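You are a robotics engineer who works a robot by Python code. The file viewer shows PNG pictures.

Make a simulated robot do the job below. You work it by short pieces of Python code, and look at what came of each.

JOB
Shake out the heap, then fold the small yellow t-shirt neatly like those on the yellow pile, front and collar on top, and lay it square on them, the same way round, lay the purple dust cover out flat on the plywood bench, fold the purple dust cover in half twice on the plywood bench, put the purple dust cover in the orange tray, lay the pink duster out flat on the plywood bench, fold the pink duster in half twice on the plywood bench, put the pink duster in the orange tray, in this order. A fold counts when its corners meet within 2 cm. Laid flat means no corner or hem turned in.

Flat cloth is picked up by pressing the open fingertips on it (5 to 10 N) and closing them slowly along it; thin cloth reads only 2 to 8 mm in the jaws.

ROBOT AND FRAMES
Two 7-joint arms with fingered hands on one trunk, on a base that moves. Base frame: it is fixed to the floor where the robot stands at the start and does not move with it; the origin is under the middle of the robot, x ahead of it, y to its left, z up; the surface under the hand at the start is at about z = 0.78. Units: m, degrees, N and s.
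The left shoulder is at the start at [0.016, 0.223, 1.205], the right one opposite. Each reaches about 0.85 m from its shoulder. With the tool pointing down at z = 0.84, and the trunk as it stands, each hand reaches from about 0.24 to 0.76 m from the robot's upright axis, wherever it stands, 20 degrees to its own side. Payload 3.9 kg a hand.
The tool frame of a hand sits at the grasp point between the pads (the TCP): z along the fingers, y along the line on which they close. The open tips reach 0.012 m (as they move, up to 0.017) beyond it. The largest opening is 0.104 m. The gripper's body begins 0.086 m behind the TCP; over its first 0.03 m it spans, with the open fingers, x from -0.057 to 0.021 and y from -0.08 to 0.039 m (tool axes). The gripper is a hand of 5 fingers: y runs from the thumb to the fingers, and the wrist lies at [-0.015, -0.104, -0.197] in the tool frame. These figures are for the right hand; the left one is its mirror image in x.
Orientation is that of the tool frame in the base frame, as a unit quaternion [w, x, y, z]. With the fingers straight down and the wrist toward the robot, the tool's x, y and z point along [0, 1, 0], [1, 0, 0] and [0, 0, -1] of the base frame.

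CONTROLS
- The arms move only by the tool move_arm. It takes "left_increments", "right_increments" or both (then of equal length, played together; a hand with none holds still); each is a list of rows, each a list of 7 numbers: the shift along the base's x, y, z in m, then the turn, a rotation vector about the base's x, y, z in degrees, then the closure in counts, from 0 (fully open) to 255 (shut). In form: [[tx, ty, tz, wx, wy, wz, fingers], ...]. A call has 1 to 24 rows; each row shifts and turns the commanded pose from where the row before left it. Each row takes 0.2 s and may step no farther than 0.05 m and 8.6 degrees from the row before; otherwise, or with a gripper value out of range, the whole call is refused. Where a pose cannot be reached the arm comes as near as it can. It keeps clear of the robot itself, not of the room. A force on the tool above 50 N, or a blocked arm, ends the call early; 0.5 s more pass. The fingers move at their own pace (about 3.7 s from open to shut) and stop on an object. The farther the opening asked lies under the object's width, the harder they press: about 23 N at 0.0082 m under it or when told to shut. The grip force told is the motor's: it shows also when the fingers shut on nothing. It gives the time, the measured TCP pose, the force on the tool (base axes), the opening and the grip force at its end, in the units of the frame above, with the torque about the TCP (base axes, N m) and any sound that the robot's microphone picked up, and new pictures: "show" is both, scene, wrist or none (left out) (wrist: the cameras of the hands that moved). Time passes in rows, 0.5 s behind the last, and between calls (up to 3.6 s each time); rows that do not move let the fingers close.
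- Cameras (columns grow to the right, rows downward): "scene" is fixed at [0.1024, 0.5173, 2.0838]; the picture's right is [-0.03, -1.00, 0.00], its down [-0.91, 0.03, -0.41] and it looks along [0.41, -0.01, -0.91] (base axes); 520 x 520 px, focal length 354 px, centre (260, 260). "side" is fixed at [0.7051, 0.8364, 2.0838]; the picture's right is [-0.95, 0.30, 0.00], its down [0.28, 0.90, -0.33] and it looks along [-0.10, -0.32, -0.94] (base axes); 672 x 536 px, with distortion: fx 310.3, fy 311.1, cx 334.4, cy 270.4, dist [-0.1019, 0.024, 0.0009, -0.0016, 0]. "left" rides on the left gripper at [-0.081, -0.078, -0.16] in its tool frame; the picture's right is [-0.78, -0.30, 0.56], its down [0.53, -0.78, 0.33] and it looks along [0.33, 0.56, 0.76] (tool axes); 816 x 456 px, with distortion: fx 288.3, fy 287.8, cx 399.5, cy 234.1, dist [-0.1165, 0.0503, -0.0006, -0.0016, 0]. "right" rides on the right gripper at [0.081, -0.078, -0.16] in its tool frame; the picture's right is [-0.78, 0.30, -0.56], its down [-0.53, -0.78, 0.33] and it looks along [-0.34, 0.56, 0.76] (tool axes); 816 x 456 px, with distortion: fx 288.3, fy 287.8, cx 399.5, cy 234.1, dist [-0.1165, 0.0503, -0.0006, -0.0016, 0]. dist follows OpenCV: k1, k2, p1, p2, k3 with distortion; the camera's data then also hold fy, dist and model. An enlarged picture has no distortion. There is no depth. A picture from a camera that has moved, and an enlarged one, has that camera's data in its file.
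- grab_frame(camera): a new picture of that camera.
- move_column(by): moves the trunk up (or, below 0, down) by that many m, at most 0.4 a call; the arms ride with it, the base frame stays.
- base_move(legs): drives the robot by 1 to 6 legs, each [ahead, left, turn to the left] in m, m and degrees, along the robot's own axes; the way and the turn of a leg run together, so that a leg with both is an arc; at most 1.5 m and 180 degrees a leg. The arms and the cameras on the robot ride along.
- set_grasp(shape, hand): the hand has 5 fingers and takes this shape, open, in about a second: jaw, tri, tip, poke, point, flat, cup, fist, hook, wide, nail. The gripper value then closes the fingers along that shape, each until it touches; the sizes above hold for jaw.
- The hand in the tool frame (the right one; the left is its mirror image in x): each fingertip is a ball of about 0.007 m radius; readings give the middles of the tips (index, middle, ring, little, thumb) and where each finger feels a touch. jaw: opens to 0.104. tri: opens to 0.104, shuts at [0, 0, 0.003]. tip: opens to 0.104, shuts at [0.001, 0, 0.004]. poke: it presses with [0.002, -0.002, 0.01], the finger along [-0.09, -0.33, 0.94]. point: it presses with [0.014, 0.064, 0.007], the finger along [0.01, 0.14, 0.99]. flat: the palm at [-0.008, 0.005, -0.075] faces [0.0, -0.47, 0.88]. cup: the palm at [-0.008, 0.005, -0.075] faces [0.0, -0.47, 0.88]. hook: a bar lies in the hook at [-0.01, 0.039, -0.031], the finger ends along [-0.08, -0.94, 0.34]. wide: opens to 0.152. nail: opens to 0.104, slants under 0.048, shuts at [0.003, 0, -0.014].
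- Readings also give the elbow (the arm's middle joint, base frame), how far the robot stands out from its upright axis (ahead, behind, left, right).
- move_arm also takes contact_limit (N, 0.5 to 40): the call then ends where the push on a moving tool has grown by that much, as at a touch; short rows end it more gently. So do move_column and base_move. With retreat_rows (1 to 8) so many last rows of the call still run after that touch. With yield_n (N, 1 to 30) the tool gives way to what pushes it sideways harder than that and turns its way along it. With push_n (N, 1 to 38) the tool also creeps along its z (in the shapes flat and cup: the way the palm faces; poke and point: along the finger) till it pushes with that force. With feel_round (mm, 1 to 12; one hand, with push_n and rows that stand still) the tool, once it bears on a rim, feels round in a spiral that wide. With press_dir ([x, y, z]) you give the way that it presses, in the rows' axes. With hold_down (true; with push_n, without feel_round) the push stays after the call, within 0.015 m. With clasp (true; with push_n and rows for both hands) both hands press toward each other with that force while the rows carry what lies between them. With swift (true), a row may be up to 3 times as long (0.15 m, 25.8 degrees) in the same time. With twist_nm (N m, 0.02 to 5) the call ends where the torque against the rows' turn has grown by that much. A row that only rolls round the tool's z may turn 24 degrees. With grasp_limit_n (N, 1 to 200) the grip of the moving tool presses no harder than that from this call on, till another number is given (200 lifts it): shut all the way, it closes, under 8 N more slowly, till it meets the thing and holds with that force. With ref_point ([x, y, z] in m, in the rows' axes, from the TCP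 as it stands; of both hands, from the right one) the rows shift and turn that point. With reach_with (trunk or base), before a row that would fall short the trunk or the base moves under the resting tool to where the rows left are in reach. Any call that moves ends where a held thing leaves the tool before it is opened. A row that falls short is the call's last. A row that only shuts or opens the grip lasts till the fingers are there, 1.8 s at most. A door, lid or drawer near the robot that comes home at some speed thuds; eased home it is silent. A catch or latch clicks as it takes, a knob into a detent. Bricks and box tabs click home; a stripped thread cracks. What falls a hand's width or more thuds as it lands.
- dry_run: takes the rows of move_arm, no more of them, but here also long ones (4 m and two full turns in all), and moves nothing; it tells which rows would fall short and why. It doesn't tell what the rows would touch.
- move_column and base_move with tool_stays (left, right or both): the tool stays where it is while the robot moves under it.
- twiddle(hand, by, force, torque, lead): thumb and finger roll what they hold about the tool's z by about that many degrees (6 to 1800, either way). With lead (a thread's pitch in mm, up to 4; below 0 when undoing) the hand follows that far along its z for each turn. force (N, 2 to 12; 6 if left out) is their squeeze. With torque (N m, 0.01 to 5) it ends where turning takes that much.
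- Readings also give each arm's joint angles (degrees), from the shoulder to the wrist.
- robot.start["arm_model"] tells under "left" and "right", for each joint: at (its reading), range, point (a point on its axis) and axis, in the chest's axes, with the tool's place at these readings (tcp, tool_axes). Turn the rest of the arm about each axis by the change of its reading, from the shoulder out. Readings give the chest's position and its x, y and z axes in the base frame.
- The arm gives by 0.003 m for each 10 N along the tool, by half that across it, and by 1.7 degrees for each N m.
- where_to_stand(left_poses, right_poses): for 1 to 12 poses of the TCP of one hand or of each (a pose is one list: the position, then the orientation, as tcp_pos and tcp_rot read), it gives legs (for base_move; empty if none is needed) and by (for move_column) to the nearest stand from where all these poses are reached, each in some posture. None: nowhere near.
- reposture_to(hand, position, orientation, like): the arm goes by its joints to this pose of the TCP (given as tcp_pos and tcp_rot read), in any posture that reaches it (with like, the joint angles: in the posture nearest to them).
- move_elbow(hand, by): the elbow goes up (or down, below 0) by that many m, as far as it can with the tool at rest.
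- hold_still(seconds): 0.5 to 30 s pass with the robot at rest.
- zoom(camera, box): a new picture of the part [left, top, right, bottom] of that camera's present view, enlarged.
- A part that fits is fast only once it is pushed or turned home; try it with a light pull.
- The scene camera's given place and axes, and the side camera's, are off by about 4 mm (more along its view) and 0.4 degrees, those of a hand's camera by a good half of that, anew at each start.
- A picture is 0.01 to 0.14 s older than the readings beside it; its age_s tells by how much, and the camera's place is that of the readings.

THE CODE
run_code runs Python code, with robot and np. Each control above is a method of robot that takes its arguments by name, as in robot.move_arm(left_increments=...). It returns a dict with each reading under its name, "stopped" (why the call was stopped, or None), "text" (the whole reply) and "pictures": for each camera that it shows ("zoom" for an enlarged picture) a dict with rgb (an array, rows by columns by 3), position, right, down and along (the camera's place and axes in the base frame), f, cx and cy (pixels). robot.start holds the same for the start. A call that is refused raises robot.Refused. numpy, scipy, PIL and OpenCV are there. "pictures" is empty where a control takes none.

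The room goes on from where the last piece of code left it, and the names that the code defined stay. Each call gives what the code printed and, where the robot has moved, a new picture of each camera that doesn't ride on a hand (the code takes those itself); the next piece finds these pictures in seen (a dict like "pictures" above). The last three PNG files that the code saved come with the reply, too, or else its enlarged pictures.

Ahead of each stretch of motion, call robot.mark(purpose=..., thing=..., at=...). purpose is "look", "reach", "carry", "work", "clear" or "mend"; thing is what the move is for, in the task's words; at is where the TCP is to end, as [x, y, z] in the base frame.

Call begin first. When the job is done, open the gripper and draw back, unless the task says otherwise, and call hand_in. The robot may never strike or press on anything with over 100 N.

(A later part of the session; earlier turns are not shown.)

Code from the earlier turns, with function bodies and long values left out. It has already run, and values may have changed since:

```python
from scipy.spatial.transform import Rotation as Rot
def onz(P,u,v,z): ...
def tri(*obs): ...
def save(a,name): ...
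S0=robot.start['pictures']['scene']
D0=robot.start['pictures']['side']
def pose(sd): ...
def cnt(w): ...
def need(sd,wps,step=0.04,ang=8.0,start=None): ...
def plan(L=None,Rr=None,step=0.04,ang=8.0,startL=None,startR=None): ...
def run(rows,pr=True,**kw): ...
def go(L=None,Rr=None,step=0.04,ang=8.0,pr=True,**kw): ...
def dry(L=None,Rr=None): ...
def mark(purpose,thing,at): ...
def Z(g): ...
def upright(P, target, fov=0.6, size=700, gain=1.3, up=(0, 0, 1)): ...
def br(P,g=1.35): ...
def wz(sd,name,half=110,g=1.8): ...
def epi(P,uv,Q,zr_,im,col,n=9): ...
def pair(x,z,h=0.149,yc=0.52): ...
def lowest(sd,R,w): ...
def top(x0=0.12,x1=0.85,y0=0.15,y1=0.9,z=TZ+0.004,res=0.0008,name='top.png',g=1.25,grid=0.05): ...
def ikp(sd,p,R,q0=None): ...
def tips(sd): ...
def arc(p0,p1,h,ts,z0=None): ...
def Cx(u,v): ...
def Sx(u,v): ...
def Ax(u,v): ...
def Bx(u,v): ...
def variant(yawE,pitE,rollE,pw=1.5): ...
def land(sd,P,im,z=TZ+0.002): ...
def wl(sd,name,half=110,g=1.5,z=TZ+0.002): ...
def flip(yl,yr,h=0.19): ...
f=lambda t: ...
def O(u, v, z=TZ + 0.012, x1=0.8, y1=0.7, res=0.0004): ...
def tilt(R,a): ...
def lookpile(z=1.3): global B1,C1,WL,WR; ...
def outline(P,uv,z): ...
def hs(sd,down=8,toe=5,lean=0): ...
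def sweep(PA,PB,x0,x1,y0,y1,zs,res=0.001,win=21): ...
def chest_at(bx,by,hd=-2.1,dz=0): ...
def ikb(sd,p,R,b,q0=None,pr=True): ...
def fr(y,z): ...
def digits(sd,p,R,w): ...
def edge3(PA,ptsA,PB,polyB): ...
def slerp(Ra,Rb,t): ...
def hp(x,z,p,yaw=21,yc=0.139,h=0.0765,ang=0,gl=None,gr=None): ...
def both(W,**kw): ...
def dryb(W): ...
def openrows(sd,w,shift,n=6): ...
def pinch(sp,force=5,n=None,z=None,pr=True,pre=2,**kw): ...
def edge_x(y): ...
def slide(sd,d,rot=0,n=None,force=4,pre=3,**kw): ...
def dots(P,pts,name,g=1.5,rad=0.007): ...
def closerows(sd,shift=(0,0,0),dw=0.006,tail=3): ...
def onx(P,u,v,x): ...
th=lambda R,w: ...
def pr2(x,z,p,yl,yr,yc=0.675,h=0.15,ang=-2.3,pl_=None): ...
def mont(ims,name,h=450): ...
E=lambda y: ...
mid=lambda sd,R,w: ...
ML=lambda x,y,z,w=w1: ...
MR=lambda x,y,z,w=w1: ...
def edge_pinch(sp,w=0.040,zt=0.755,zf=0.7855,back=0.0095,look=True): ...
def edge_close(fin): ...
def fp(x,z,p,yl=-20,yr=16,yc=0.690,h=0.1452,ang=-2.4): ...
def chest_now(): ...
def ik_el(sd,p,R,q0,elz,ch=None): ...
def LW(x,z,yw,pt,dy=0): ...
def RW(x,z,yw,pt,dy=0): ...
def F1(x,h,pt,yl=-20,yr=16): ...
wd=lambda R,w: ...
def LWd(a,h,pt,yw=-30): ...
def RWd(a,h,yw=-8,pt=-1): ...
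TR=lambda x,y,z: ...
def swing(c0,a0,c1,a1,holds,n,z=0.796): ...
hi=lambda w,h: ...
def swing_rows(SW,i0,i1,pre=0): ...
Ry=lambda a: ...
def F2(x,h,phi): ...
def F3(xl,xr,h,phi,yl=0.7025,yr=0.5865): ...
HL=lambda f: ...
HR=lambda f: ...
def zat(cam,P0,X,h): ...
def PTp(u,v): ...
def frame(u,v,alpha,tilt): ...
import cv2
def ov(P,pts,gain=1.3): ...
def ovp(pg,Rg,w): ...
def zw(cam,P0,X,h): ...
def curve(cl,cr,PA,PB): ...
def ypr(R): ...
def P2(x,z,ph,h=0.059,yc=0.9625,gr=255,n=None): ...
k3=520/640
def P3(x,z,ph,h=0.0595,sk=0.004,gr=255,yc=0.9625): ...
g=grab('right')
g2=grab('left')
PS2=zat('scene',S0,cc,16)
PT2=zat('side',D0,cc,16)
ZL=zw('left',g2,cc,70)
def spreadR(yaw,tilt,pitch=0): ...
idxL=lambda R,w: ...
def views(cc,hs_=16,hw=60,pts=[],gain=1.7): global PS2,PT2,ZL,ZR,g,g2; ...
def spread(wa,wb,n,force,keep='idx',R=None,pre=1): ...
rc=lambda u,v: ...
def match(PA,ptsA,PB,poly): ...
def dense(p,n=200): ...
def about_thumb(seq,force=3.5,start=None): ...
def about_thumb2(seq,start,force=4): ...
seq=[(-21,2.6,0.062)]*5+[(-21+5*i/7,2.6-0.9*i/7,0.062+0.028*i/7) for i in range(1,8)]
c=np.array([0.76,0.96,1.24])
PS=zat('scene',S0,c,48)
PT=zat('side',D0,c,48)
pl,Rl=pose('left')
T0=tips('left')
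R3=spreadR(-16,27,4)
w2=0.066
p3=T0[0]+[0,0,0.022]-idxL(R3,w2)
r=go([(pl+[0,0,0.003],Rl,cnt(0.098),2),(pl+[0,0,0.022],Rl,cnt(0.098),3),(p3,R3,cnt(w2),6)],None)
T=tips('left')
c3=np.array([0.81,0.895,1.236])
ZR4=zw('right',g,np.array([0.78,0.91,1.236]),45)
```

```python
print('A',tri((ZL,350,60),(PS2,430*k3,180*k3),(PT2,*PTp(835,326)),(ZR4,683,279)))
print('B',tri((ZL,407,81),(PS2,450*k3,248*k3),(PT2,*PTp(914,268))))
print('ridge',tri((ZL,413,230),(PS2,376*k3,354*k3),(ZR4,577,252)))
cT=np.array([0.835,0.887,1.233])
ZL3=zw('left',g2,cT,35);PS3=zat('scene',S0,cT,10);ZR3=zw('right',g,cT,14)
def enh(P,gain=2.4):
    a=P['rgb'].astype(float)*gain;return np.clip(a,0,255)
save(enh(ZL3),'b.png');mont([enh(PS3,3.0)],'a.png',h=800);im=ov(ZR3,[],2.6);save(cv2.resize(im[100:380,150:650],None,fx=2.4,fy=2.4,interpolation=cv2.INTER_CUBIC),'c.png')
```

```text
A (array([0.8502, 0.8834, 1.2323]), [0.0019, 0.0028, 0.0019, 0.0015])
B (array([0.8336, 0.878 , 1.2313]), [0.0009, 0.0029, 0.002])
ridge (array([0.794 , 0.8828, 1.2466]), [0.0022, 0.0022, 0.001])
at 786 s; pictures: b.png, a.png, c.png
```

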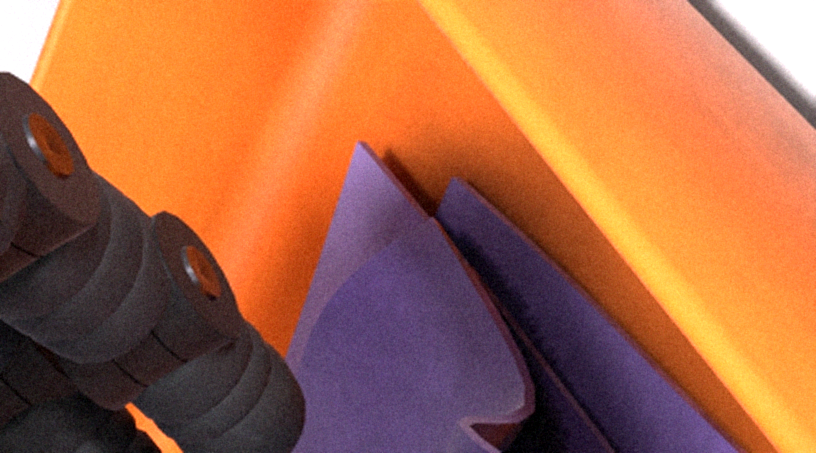

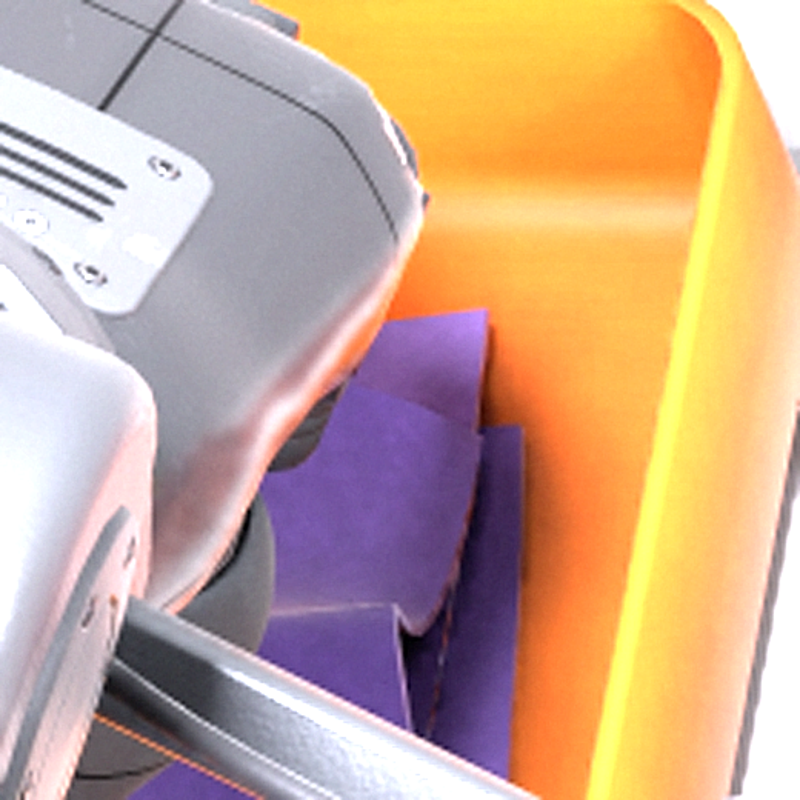

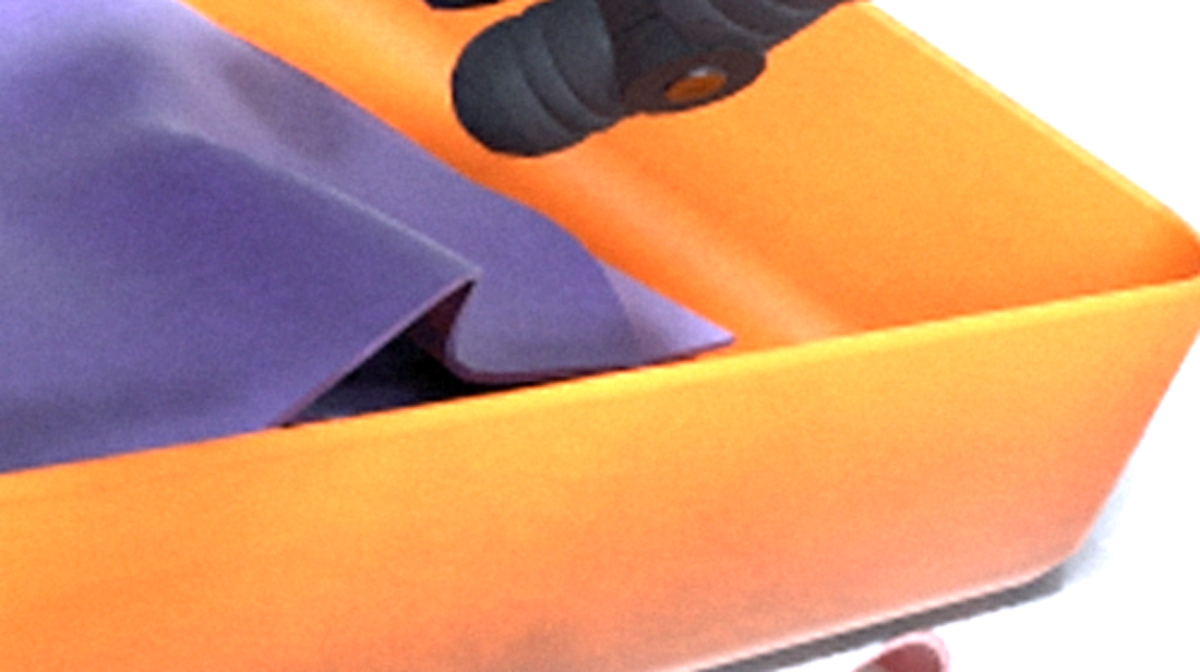

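```python
R4=spreadR(-16,27,2.9);tip4=np.array([0.8225,0.8935,1.2365]);p4=tip4-idxL(R4,0.067)
r=go([(p4+[0,0,0.012],R4,cnt(w2),2),(p4+[0,0,0.001],R4,cnt(w2),3)],None)
def ft(r):
    t=[l for l in r['text'].split('\n') if 'left_ft' in l][0];return np.array(eval(t.split(':')[1])),np.array(r['left_wrist_force'])
t0,f0=ft(r);print(t0,f0)
r=run({'left_increments':[[0,0,0,0,0,0,cnt(w2)]]*6},push_n=5,press_dir=[0,0,-1],hold_down=True)
t1,f1=ft(r);print(t1,f1,'centre',(-(t1[1]-0.04)/(f1[2]-0.7)).round(3),((t1[0]+0.02)/(f1[2]-0.7)).round(3))
T=tips('left');print(T-pose('left')[0]);print(T)
views(c3,hs_=22,hw=90,gain=1.9)
```

```text
| left joints allow a turn about the tool's z of: [20.0, -50.0]
  | stops so far: 1, the hardest at 63 N
  L [0.7848 0.9076 1.2419] ypr [-16.   3.  27.] F [-0.1, 0.1, 1.1] w 0.0672 g 0.1 q [88, 1, -36, 42, 13, -82, -3] el [0.408, 0.983, 1.28]
  R [0.5602 0.6789 1.3598] ypr [19. 44.  9.] F [0.5, -0.1, -0.7] w 0.0538 g 0.1 q [108, 52, -81, 121, 47, -49, 70] el [0.257, 0.301, 1.349]
  t 787.0 base [0.0604, 0.774, -2.3] chest [0.0344, 0.7788, 1.2771]
[-0.03  0.05 -0.01] [-0.1  0.1  1.1]
  | left joints allow a turn about the tool's z of: [30.0, -50.0]
  | stops so far: 1, the hardest at 63 N
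  L [0.7849 0.9075 1.2398] ypr [-16.   3.  27.] F [0.0, -0.1, 3.5] w 0.0638 g 0.0 q [87, 1, -36, 42, 13, -82, -3] el [0.408, 0.983, 1.278]
  R [0.5602 0.6789 1.3598] ypr [19. 44.  9.] F [0.4, -0.2, -0.7] w 0.0538 g 0.1 q [108, 52, -81, 121, 47, -49, 70] el [0.258, 0.301, 1.348]
  t 788.7 base [0.0604, 0.774, -2.3] chest [0.0339, 0.7787, 1.2771]
[-0.02  0.02 -0.03] [ 0.  -0.1  3.5] centre 0.007 0.0
[[ 0.0382 -0.0146 -0.004 ]
 [ 0.042   0.0006  0.0034]
 [ 0.0457  0.0126  0.0153]
 [ 0.0488  0.0197  0.033 ]
 [-0.0389  0.0136 -0.0033]]
[[0.8231 0.8929 1.2358]
 [0.8269 0.9081 1.2432]
 [0.8306 0.9201 1.2551]
 [0.8337 0.9272 1.2728]
 [0.746  0.9211 1.2365]]
at 789 s; pictures: scene, side, a.png, b.png, c.png
```

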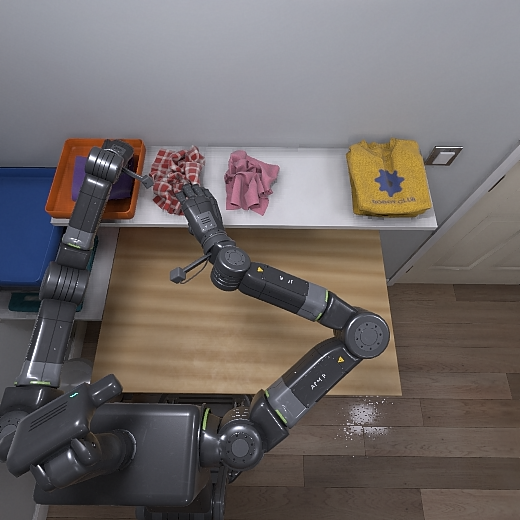

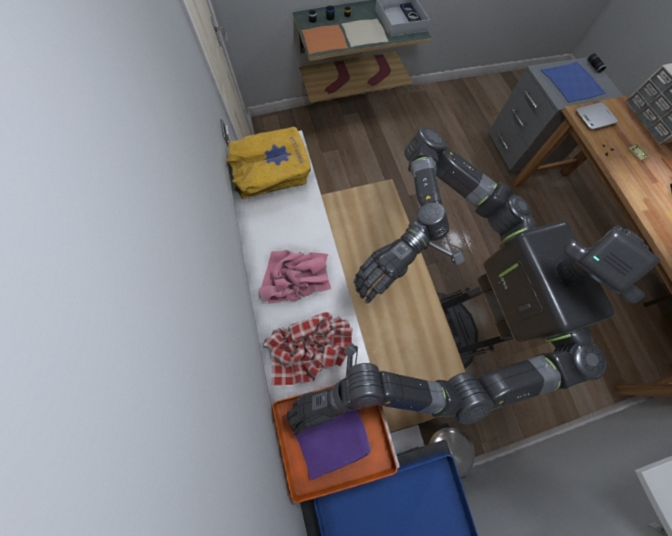

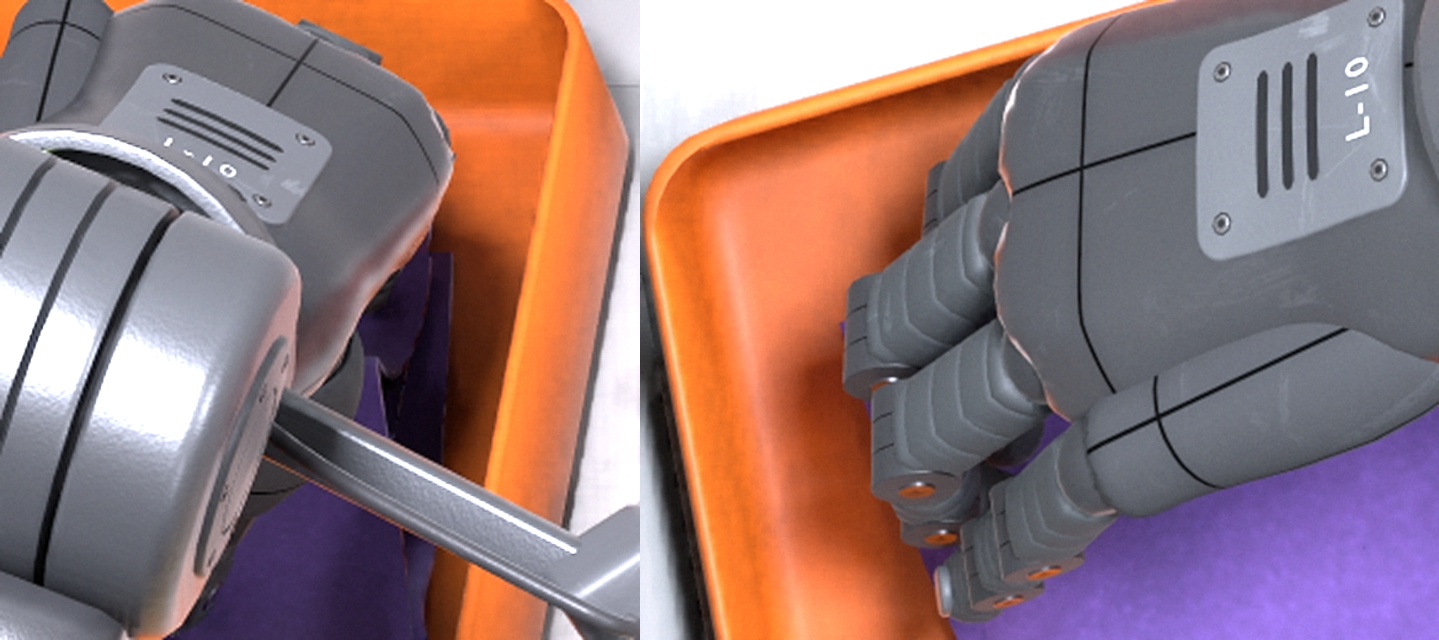

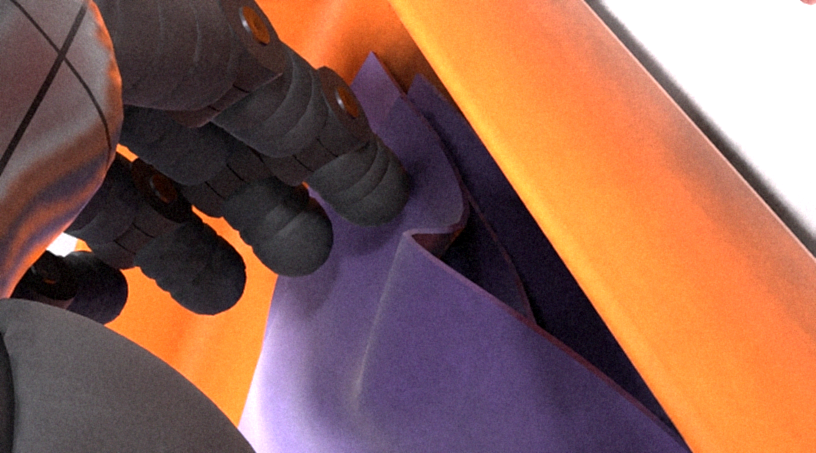

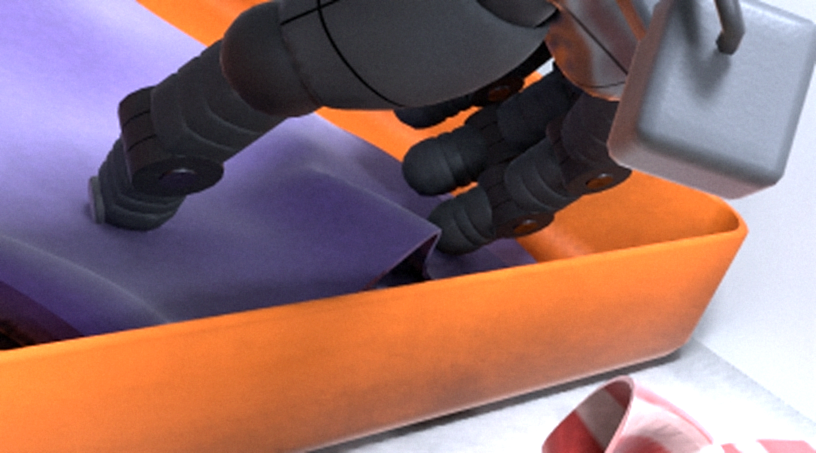

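```python
rv=Rot.from_matrix(spreadR(-16,27,3.8)@R4.T).as_rotvec(degrees=True)
r=run({'left_increments':[[0,0,0,*rv,cnt(w2)]]+[[0,0,0,0,0,0,cnt(w2)]]*6},push_n=6,press_dir=[0,0,-1],hold_down=True)
t1,f1=ft(r);print(t1,f1,'centre',(-(t1[1]-0.04)/(f1[2]-0.7)).round(3),((t1[0]+0.02)/(f1[2]-0.7)).round(3))
T=tips('left');print(T)
```

```text
| left joints allow a turn about the tool's z of: [30.0, -50.0]
  | stops so far: 1, the hardest at 63 N
  L [0.7842 0.9078 1.2408] ypr [-16.   4.  27.] F [0.2, -0.5, 6.8] w 0.0684 g 0.7 q [87, 2, -36, 44, 13, -82, -2] el [0.408, 0.986, 1.275]
  R [0.5597 0.6787 1.36  ] ypr [19. 44.  9.] F [0.3, 0.0, -0.8] w 0.0538 g 0.0 q [108, 52, -81, 121, 47, -49, 70] el [0.258, 0.302, 1.349]
  t 790.7 base [0.0604, 0.774, -2.3] chest [0.0334, 0.7784, 1.2771]
[0.04 0.27 0.  ] [ 0.2 -0.5  6.8] centre -0.038 0.01
[[0.8224 0.8931 1.2372]
 [0.8262 0.9083 1.2445]
 [0.8298 0.9204 1.2564]
 [0.8328 0.9276 1.2741]
 [0.7459 0.9205 1.2353]]
at 791 s; pictures: scene, side
```

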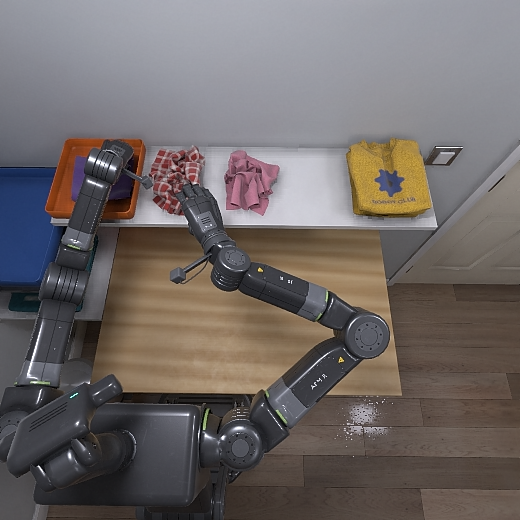

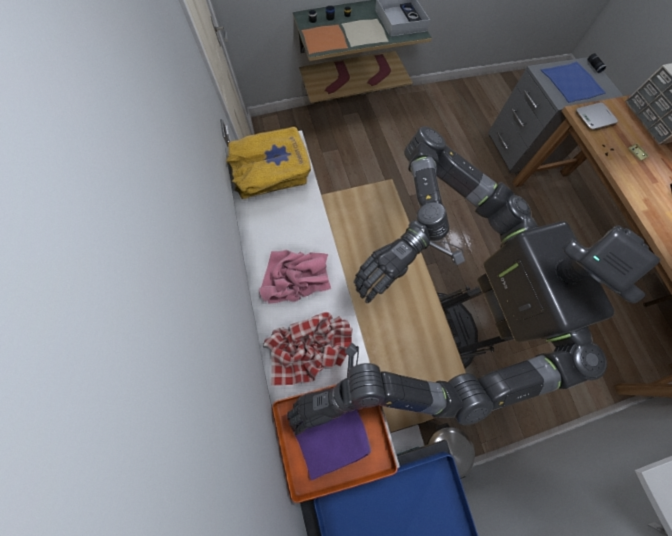

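```python
Ra=spreadR(-16,27,3.8);wa=0.067;rows=[]
for i,(pit,w) in enumerate([(3.3,0.067),(3.3,0.067),(3.15,0.071),(3.0,0.075),(2.85,0.079),(2.7,0.083),(2.6,0.087)]):
    yw=-16+(w-0.067)/0.02*2.0
    Rb=spreadR(yw,27,pit);d=th(Ra,wa)-th(Rb,w)+np.array([-0.014,0.002,0])*(w-wa)/0.02;rv=Rot.from_matrix(Rb@Ra.T).as_rotvec(degrees=True)
    rows.append([*d,*rv,cnt(w)]);Ra,wa=Rb,w
r=run({'left_increments':rows},push_n=5,press_dir=[0,0,-1])
t1,f1=ft(r);print(t1,f1,'centre',(-(t1[1]-0.04)/(f1[2]-0.7)).round(3),((t1[0]+0.02)/(f1[2]-0.7)).round(3))
T=tips('left');print(T)
views(c3,hs_=22,hw=90,gain=1.9)
```

```text
| left joints allow a turn about the tool's z of: [30.0, -50.0]
  | stops so far: 1, the hardest at 63 N
  L [0.781  0.9085 1.239 ] ypr [-15.   3.  27.] F [-0.1, -0.3, 5.3] w 0.0905 g 9.4 q [87, 1, -36, 42, 12, -84, -1] el [0.408, 0.982, 1.277]
  R [0.5601 0.6789 1.3599] ypr [19. 44.  9.] F [0.4, 0.0, -0.8] w 0.0538 g 0.0 q [108, 52, -81, 121, 47, -49, 70] el [0.257, 0.301, 1.349]
  t 792.6 base [0.0604, 0.774, -2.3] chest [0.0341, 0.7787, 1.2771]
[0.02 0.27 0.  ] [-0.1 -0.3  5.3] centre -0.05 0.009
[[0.8331 0.89   1.2349]
 [0.8338 0.9069 1.2429]
 [0.8342 0.921  1.2543]
 [0.8351 0.9255 1.2753]
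 [0.7258 0.9236 1.2341]]
at 793 s; pictures: scene, side, a.png, b.png, c.png
```

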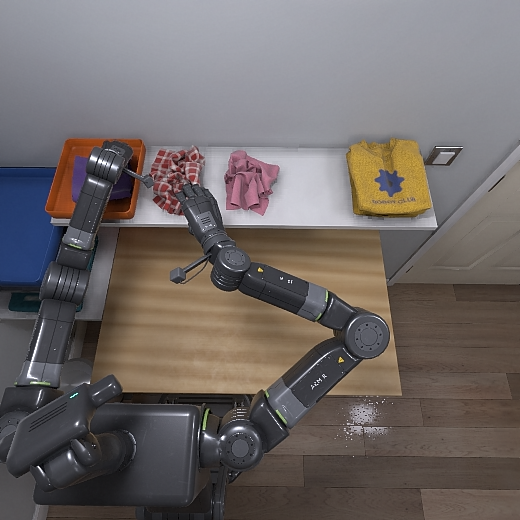

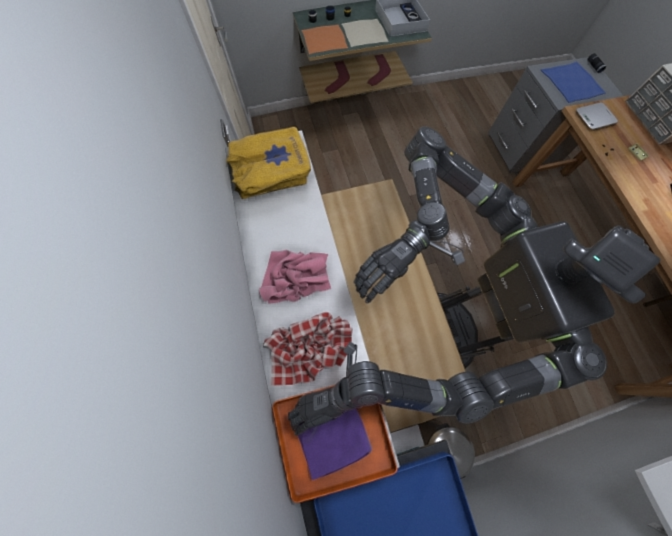

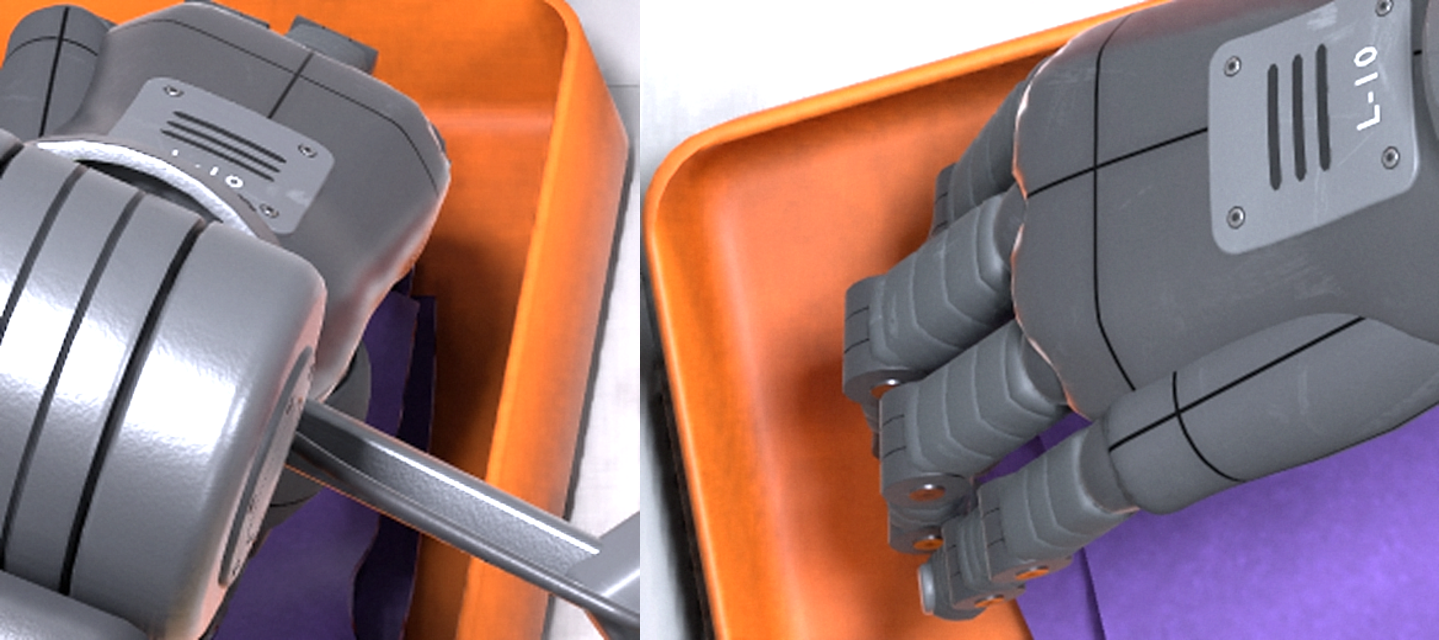

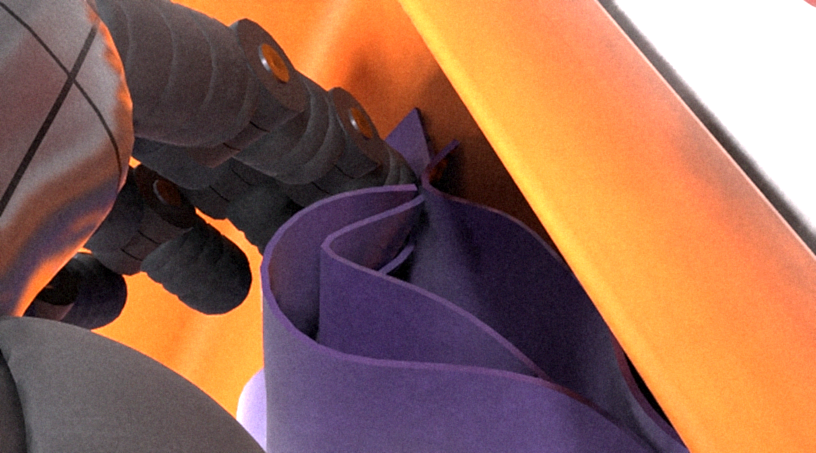

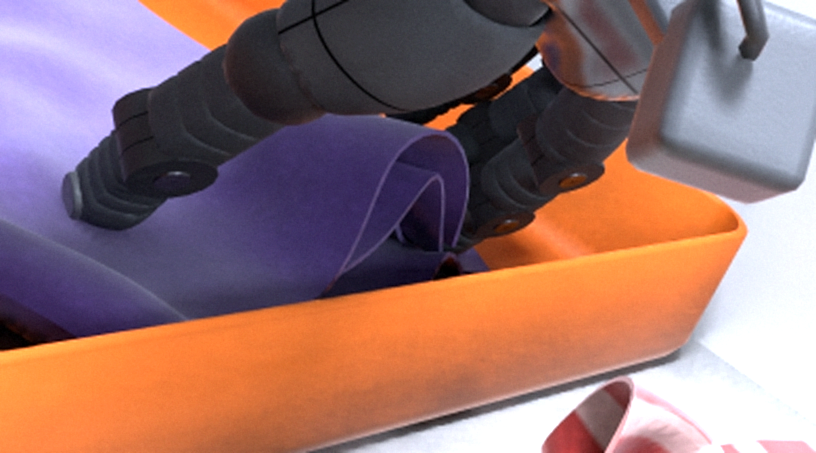

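```python
pl,Rl=pose('left')
r=go([(pl+[0,0,0.004],Rl,cnt(0.094),2),(pl+[0,0,0.042],Rl,cnt(0.094),4),(pl+[-0.01,0.08,0.05],spreadR(-30,27,10),cnt(0.07),5)],None)
c3=np.array([0.79,0.90,1.236]);views(c3,hs_=30,hw=90,gain=1.6)
ZR4=zw('right',g,np.array([0.78,0.91,1.236]),45);save(ov(ZR4,[],2.0),'c.png')
```

```text
| left joints allow a turn about the tool's z of: [40.0, -100.0]
  | stops so far: 1, the hardest at 63 N
  L [0.7704 0.9903 1.2869] ypr [-29.  10.  26.] F [-0.1, 0.2, 0.5] w 0.0708 g 0.0 q [82, 16, -26, 62, 26, -83, -19] el [0.401, 1.068, 1.249]
  R [0.5601 0.6803 1.3599] ypr [19. 44.  9.] F [0.3, 0.0, -0.9] w 0.0538 g 0.1 q [108, 52, -81, 121, 47, -49, 70] el [0.257, 0.301, 1.348]
  t 796.0 base [0.0604, 0.774, -2.3] chest [0.0341, 0.7801, 1.2771]
at 796 s; pictures: scene, side, a.png, b.png, c.png
```

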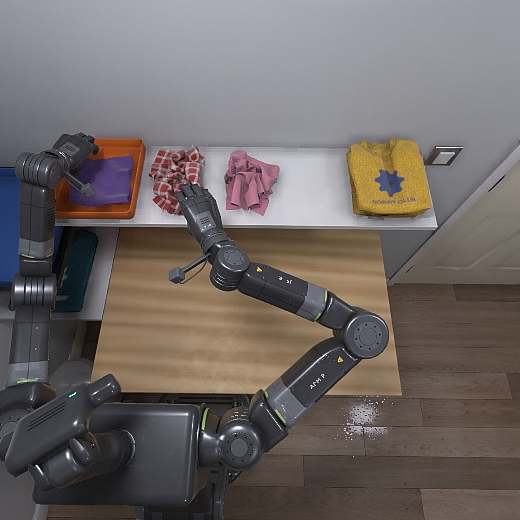

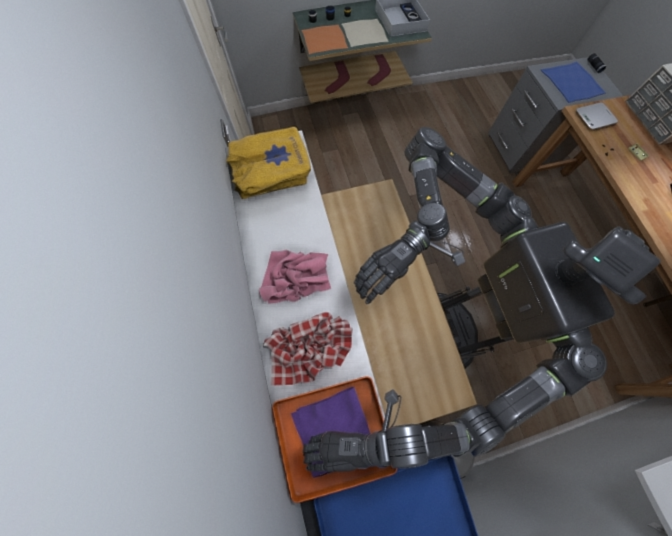

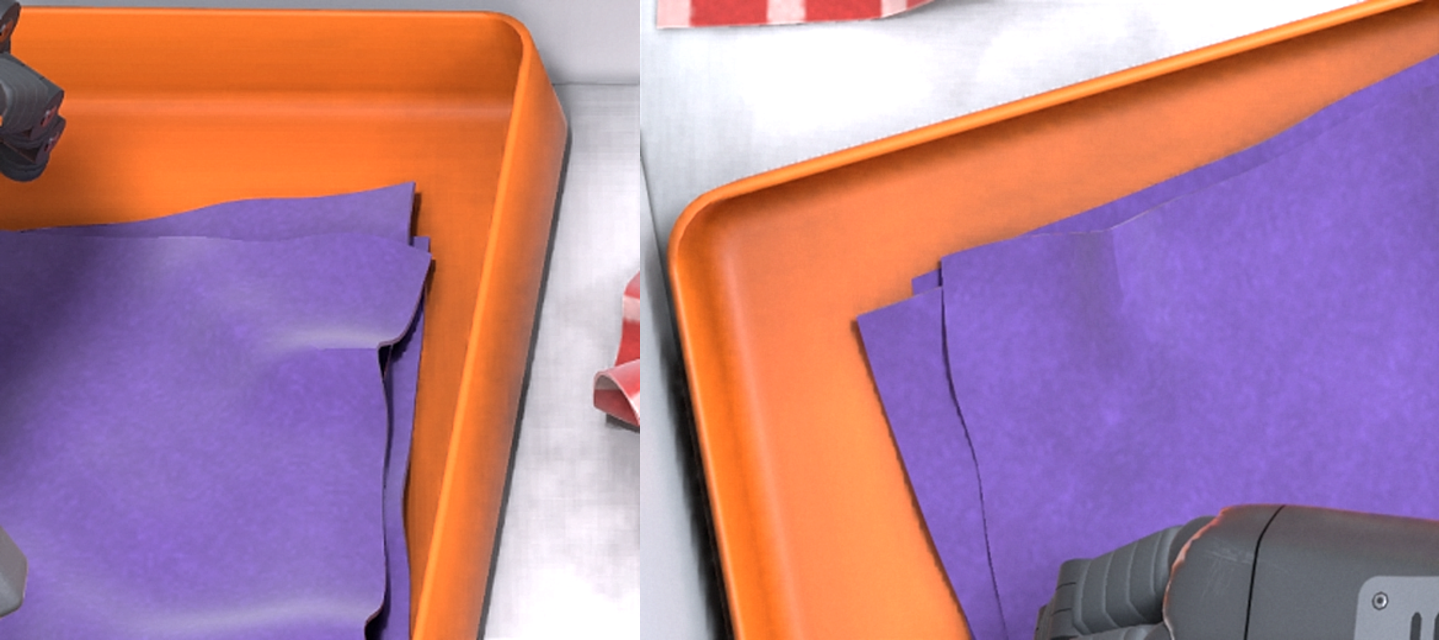

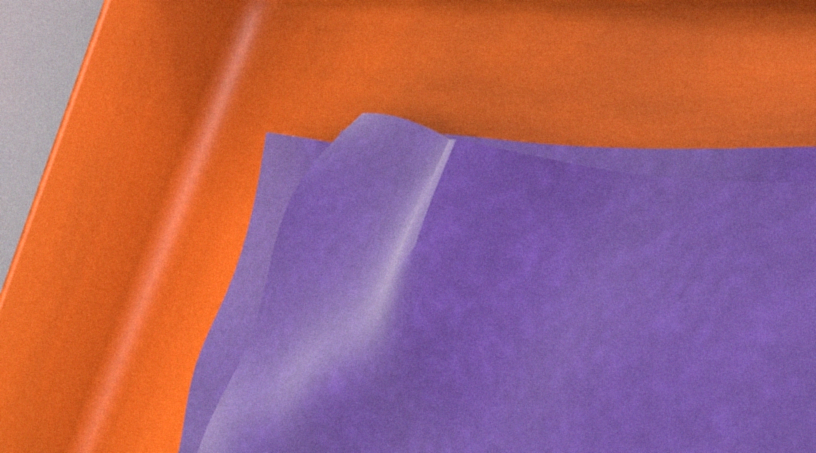

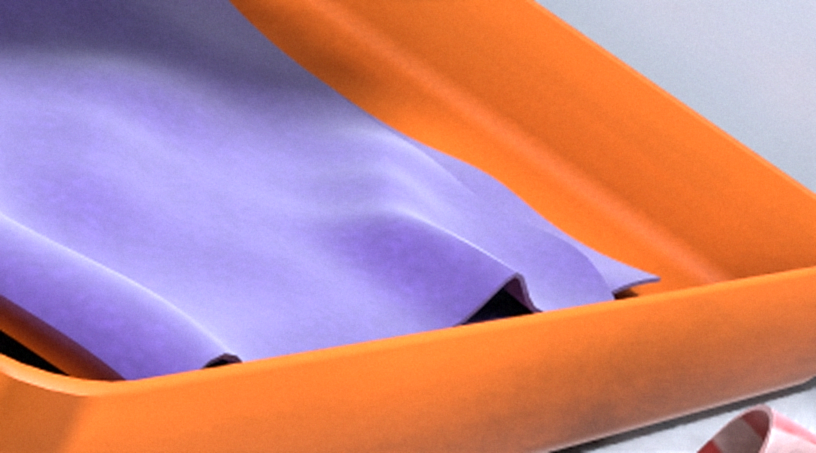

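```python
A=tri((ZL,267,132),(PS2,415*k3,182*k3),(PT2,*PTp(856,320)),(ZR4,659,279));B=tri((PS2,430*k3,237*k3),(PT2,*PTp(912,279)));Tt=tri((ZL,363,113),(PS2,431*k3,255*k3),(PT2,*PTp(941,257)))
print(A,B,Tt,sep='\n')
a_,b_,t_=[onz(PT2,*PTp(*p),1.232) for p in ((856,320),(912,279),(941,257))];print(a_,b_,t_,np.linalg.norm(a_-b_),np.linalg.norm(a_-t_),np.linalg.norm(b_-t_))
print('ridge',tri((ZL,452,140),(PS2,380*k3,348*k3),(ZR4,517,275),(PT2,*PTp(1110,230))))
print('ridge inner',tri((ZL,385,290),(PS2,290*k3,345*k3),(ZR4,415,222)))
for p in ((1150,205),(1250,165),(1438,75),(1050,233),(1000,240)): print(p,onz(PT2,*PTp(*p),1.233))
```

```text
(array([0.839 , 0.884 , 1.2339]), [0.003, 0.003, 0.0028, 0.0014])
(array([0.8227, 0.8787, 1.2295]), [0.0025, 0.0025])
(array([0.8146, 0.8774, 1.2324]), [0.0025, 0.0031, 0.0019])
[0.837  0.8856 1.232 ] [0.8212 0.8808 1.232 ] [0.8129 0.8781 1.232 ] 0.016539447474774153 0.025251926084716627 0.008713320835371186
ridge (array([0.7724, 0.8825, 1.2448]), [0.0032, 0.0031, 0.0015, 0.0033])
ridge inner (array([0.7804, 0.9091, 1.2388]), [0.0022, 0.0019, 0.0024])
(1150, 205) [0.7592 0.8823 1.233 ]
(1250, 165) [0.7323 0.8809 1.233 ]
(1438, 75) [0.6801 0.875  1.233 ]
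(1050, 233) [0.7851 0.8809 1.233 ]
(1000, 240) [0.7975 0.8787 1.233 ]
at 796 s; pictures: none, as the robot has not moved
```

```python
R5=spreadR(-39,27,-6);w5=0.03
def at_idx(t,R=None,w=None): return np.array(t)-idxL(R5 if R is None else R,w5 if w is None else w)
mark('mend','purple dust cover',at_idx([0.785,0.889,1.236]).tolist())
W=[(at_idx([0.772,0.895,1.275]),R5,cnt(w5),8),(at_idx([0.773,0.8895,1.254]),R5,cnt(w5),3),(at_idx([0.779,0.8895,1.243]),R5,cnt(w5),4),(at_idx([0.785,0.8895,1.2385]),R5,cnt(w5),3)]
dry([w[:3] for w in W],None)
r=go(W,None)
r=run({'left_increments':[[0,0,0,0,0,0,cnt(w5)]]*5},push_n=5,press_dir=[0,0,-1])
T=tips('left');print(T)
views(np.array([0.80,0.89,1.236]),hs_=22,hw=90,gain=1.8)
```

```text
every row is in reach
  | left joints allow a turn about the tool's z of: [10.0, -90.0]
  | stops so far: 1, the hardest at 63 N
  L [0.7709 0.9045 1.2472] ypr [-39.  -6.  27.] F [-0.1, 0.2, 0.6] w 0.03 g 0.1 q [90, 3, -32, 40, 27, -85, -29] el [0.408, 0.994, 1.292]
  R [0.5602 0.6791 1.3598] ypr [19. 44.  9.] F [0.2, 0.0, -0.4] w 0.0538 g 0.1 q [108, 52, -81, 121, 47, -49, 70] el [0.257, 0.301, 1.349]
  t 800.0 base [0.0604, 0.774, -2.3] chest [0.0344, 0.779, 1.2771]
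  | left joints allow a turn about the tool's z of: [10.0, -90.0]
  | stops so far: 1, the hardest at 63 N
  L [0.7713 0.904  1.2437] ypr [-39.  -6.  27.] F [0.3, -0.3, 5.2] w 0.0307 g 0.1 q [89, 3, -32, 41, 27, -84, -29] el [0.408, 0.996, 1.287]
  R [0.56   0.6789 1.3599] ypr [19. 44.  9.] F [0.3, -0.1, -0.4] w 0.0538 g 0.1 q [108, 52, -81, 121, 47, -49, 70] el [0.257, 0.301, 1.348]
  t 801.4 base [0.0604, 0.774, -2.3] chest [0.0339, 0.7789, 1.2771]
[[0.7852 0.8881 1.2356]
 [0.7966 0.8985 1.2431]
 [0.8051 0.9074 1.2542]
 [0.813  0.9116 1.2707]
 [0.7546 0.9195 1.2437]]
at 801 s; pictures: scene, side, a.png, b.png, c.png
```

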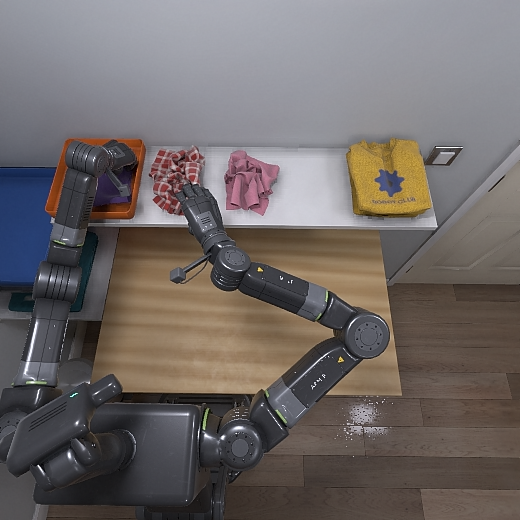

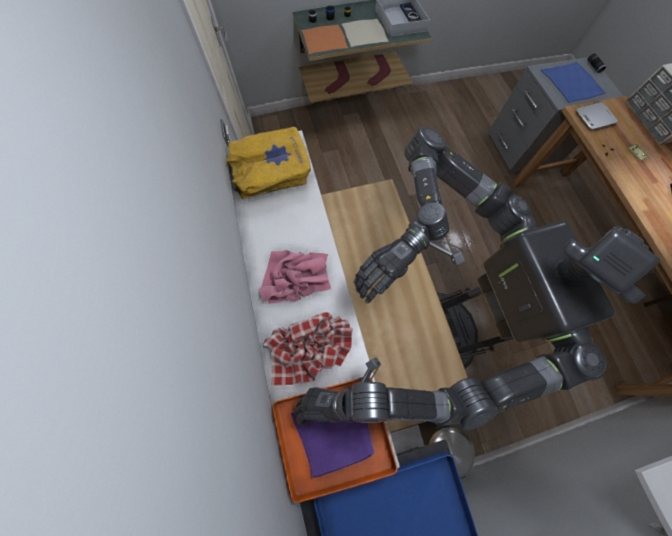

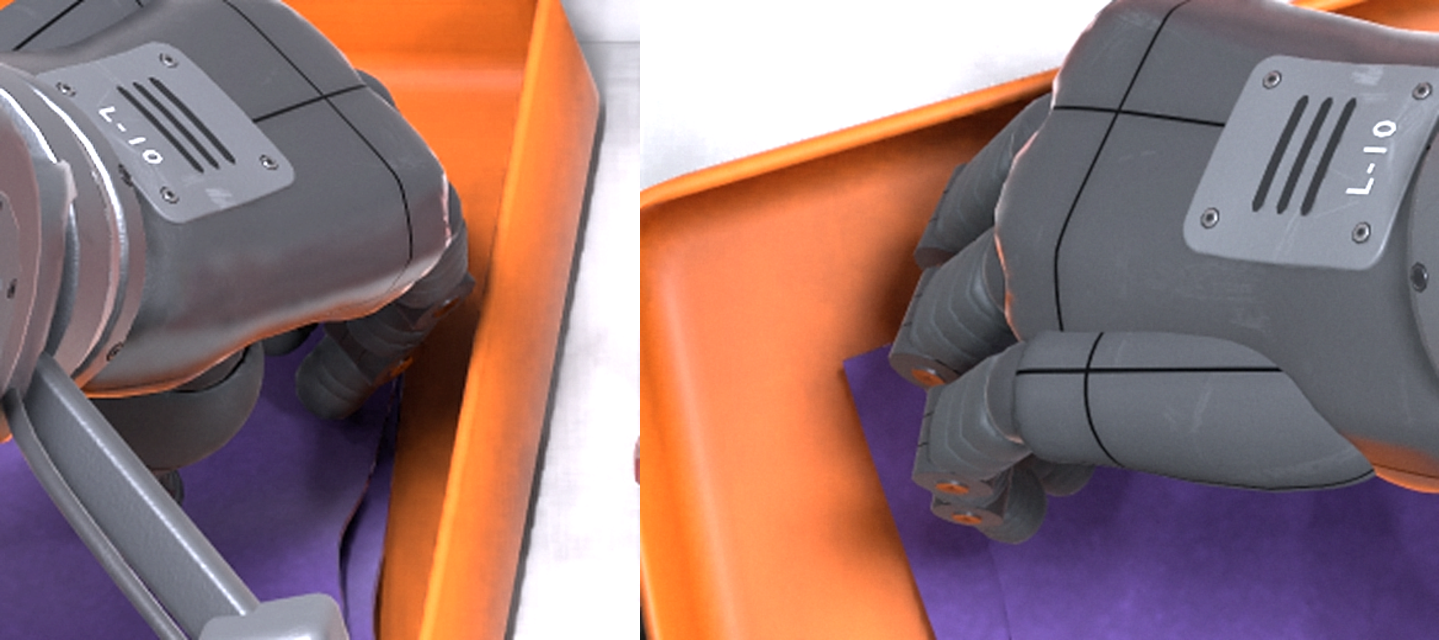

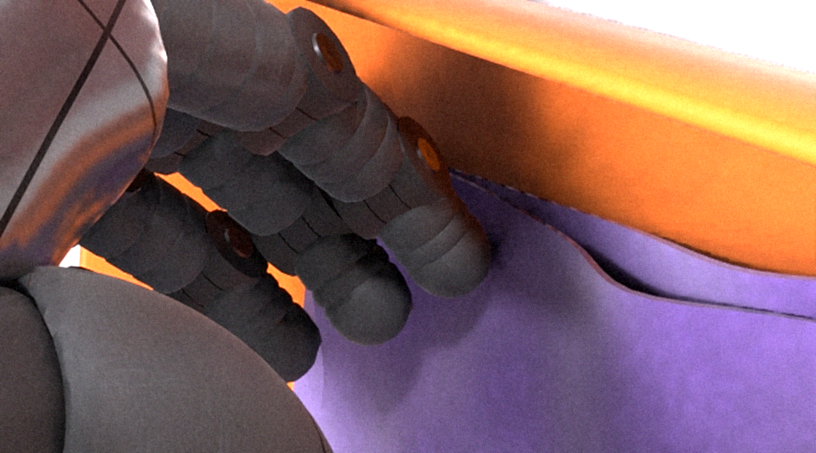

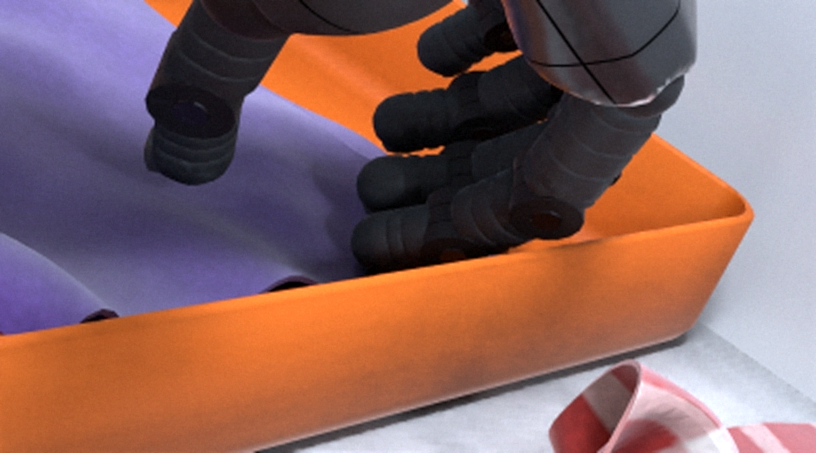

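```python
pl,Rl=pose('left')
r=go([(pl+[0,0,0.0025],Rl,cnt(w5),2),(pl+[0.016,0,0.003],Rl,cnt(w5),5),(pl+[0.018,0.002,0.025],Rl,cnt(w5),3),(np.array([0.765,0.99,1.29]),spreadR(-30,22,10),cnt(w5),5)],None)
c3=np.array([0.79,0.90,1.236]);views(c3,hs_=30,hw=90,gain=1.6)
ZR4=zw('right',g,np.array([0.78,0.91,1.236]),45);save(ov(ZR4,[],2.0),'c.png')
```

```text
| left joints allow a turn about the tool's z of: [40.0, -100.0]
  | stops so far: 1, the hardest at 63 N
  L [0.764  0.9921 1.2872] ypr [-30.  10.  22.] F [0.3, 0.2, 0.2] w 0.0307 g 0.0 q [83, 18, -28, 61, 32, -84, -17] el [0.398, 1.08, 1.258]
  R [0.56   0.6804 1.36  ] ypr [19. 44.  9.] F [0.1, 0.0, -0.4] w 0.0538 g 0.1 q [108, 52, -81, 121, 46, -49, 70] el [0.257, 0.301, 1.349]
  t 804.8 base [0.0604, 0.774, -2.3] chest [0.034, 0.7802, 1.278]
at 805 s; pictures: scene, side, a.png, b.png, c.png
```

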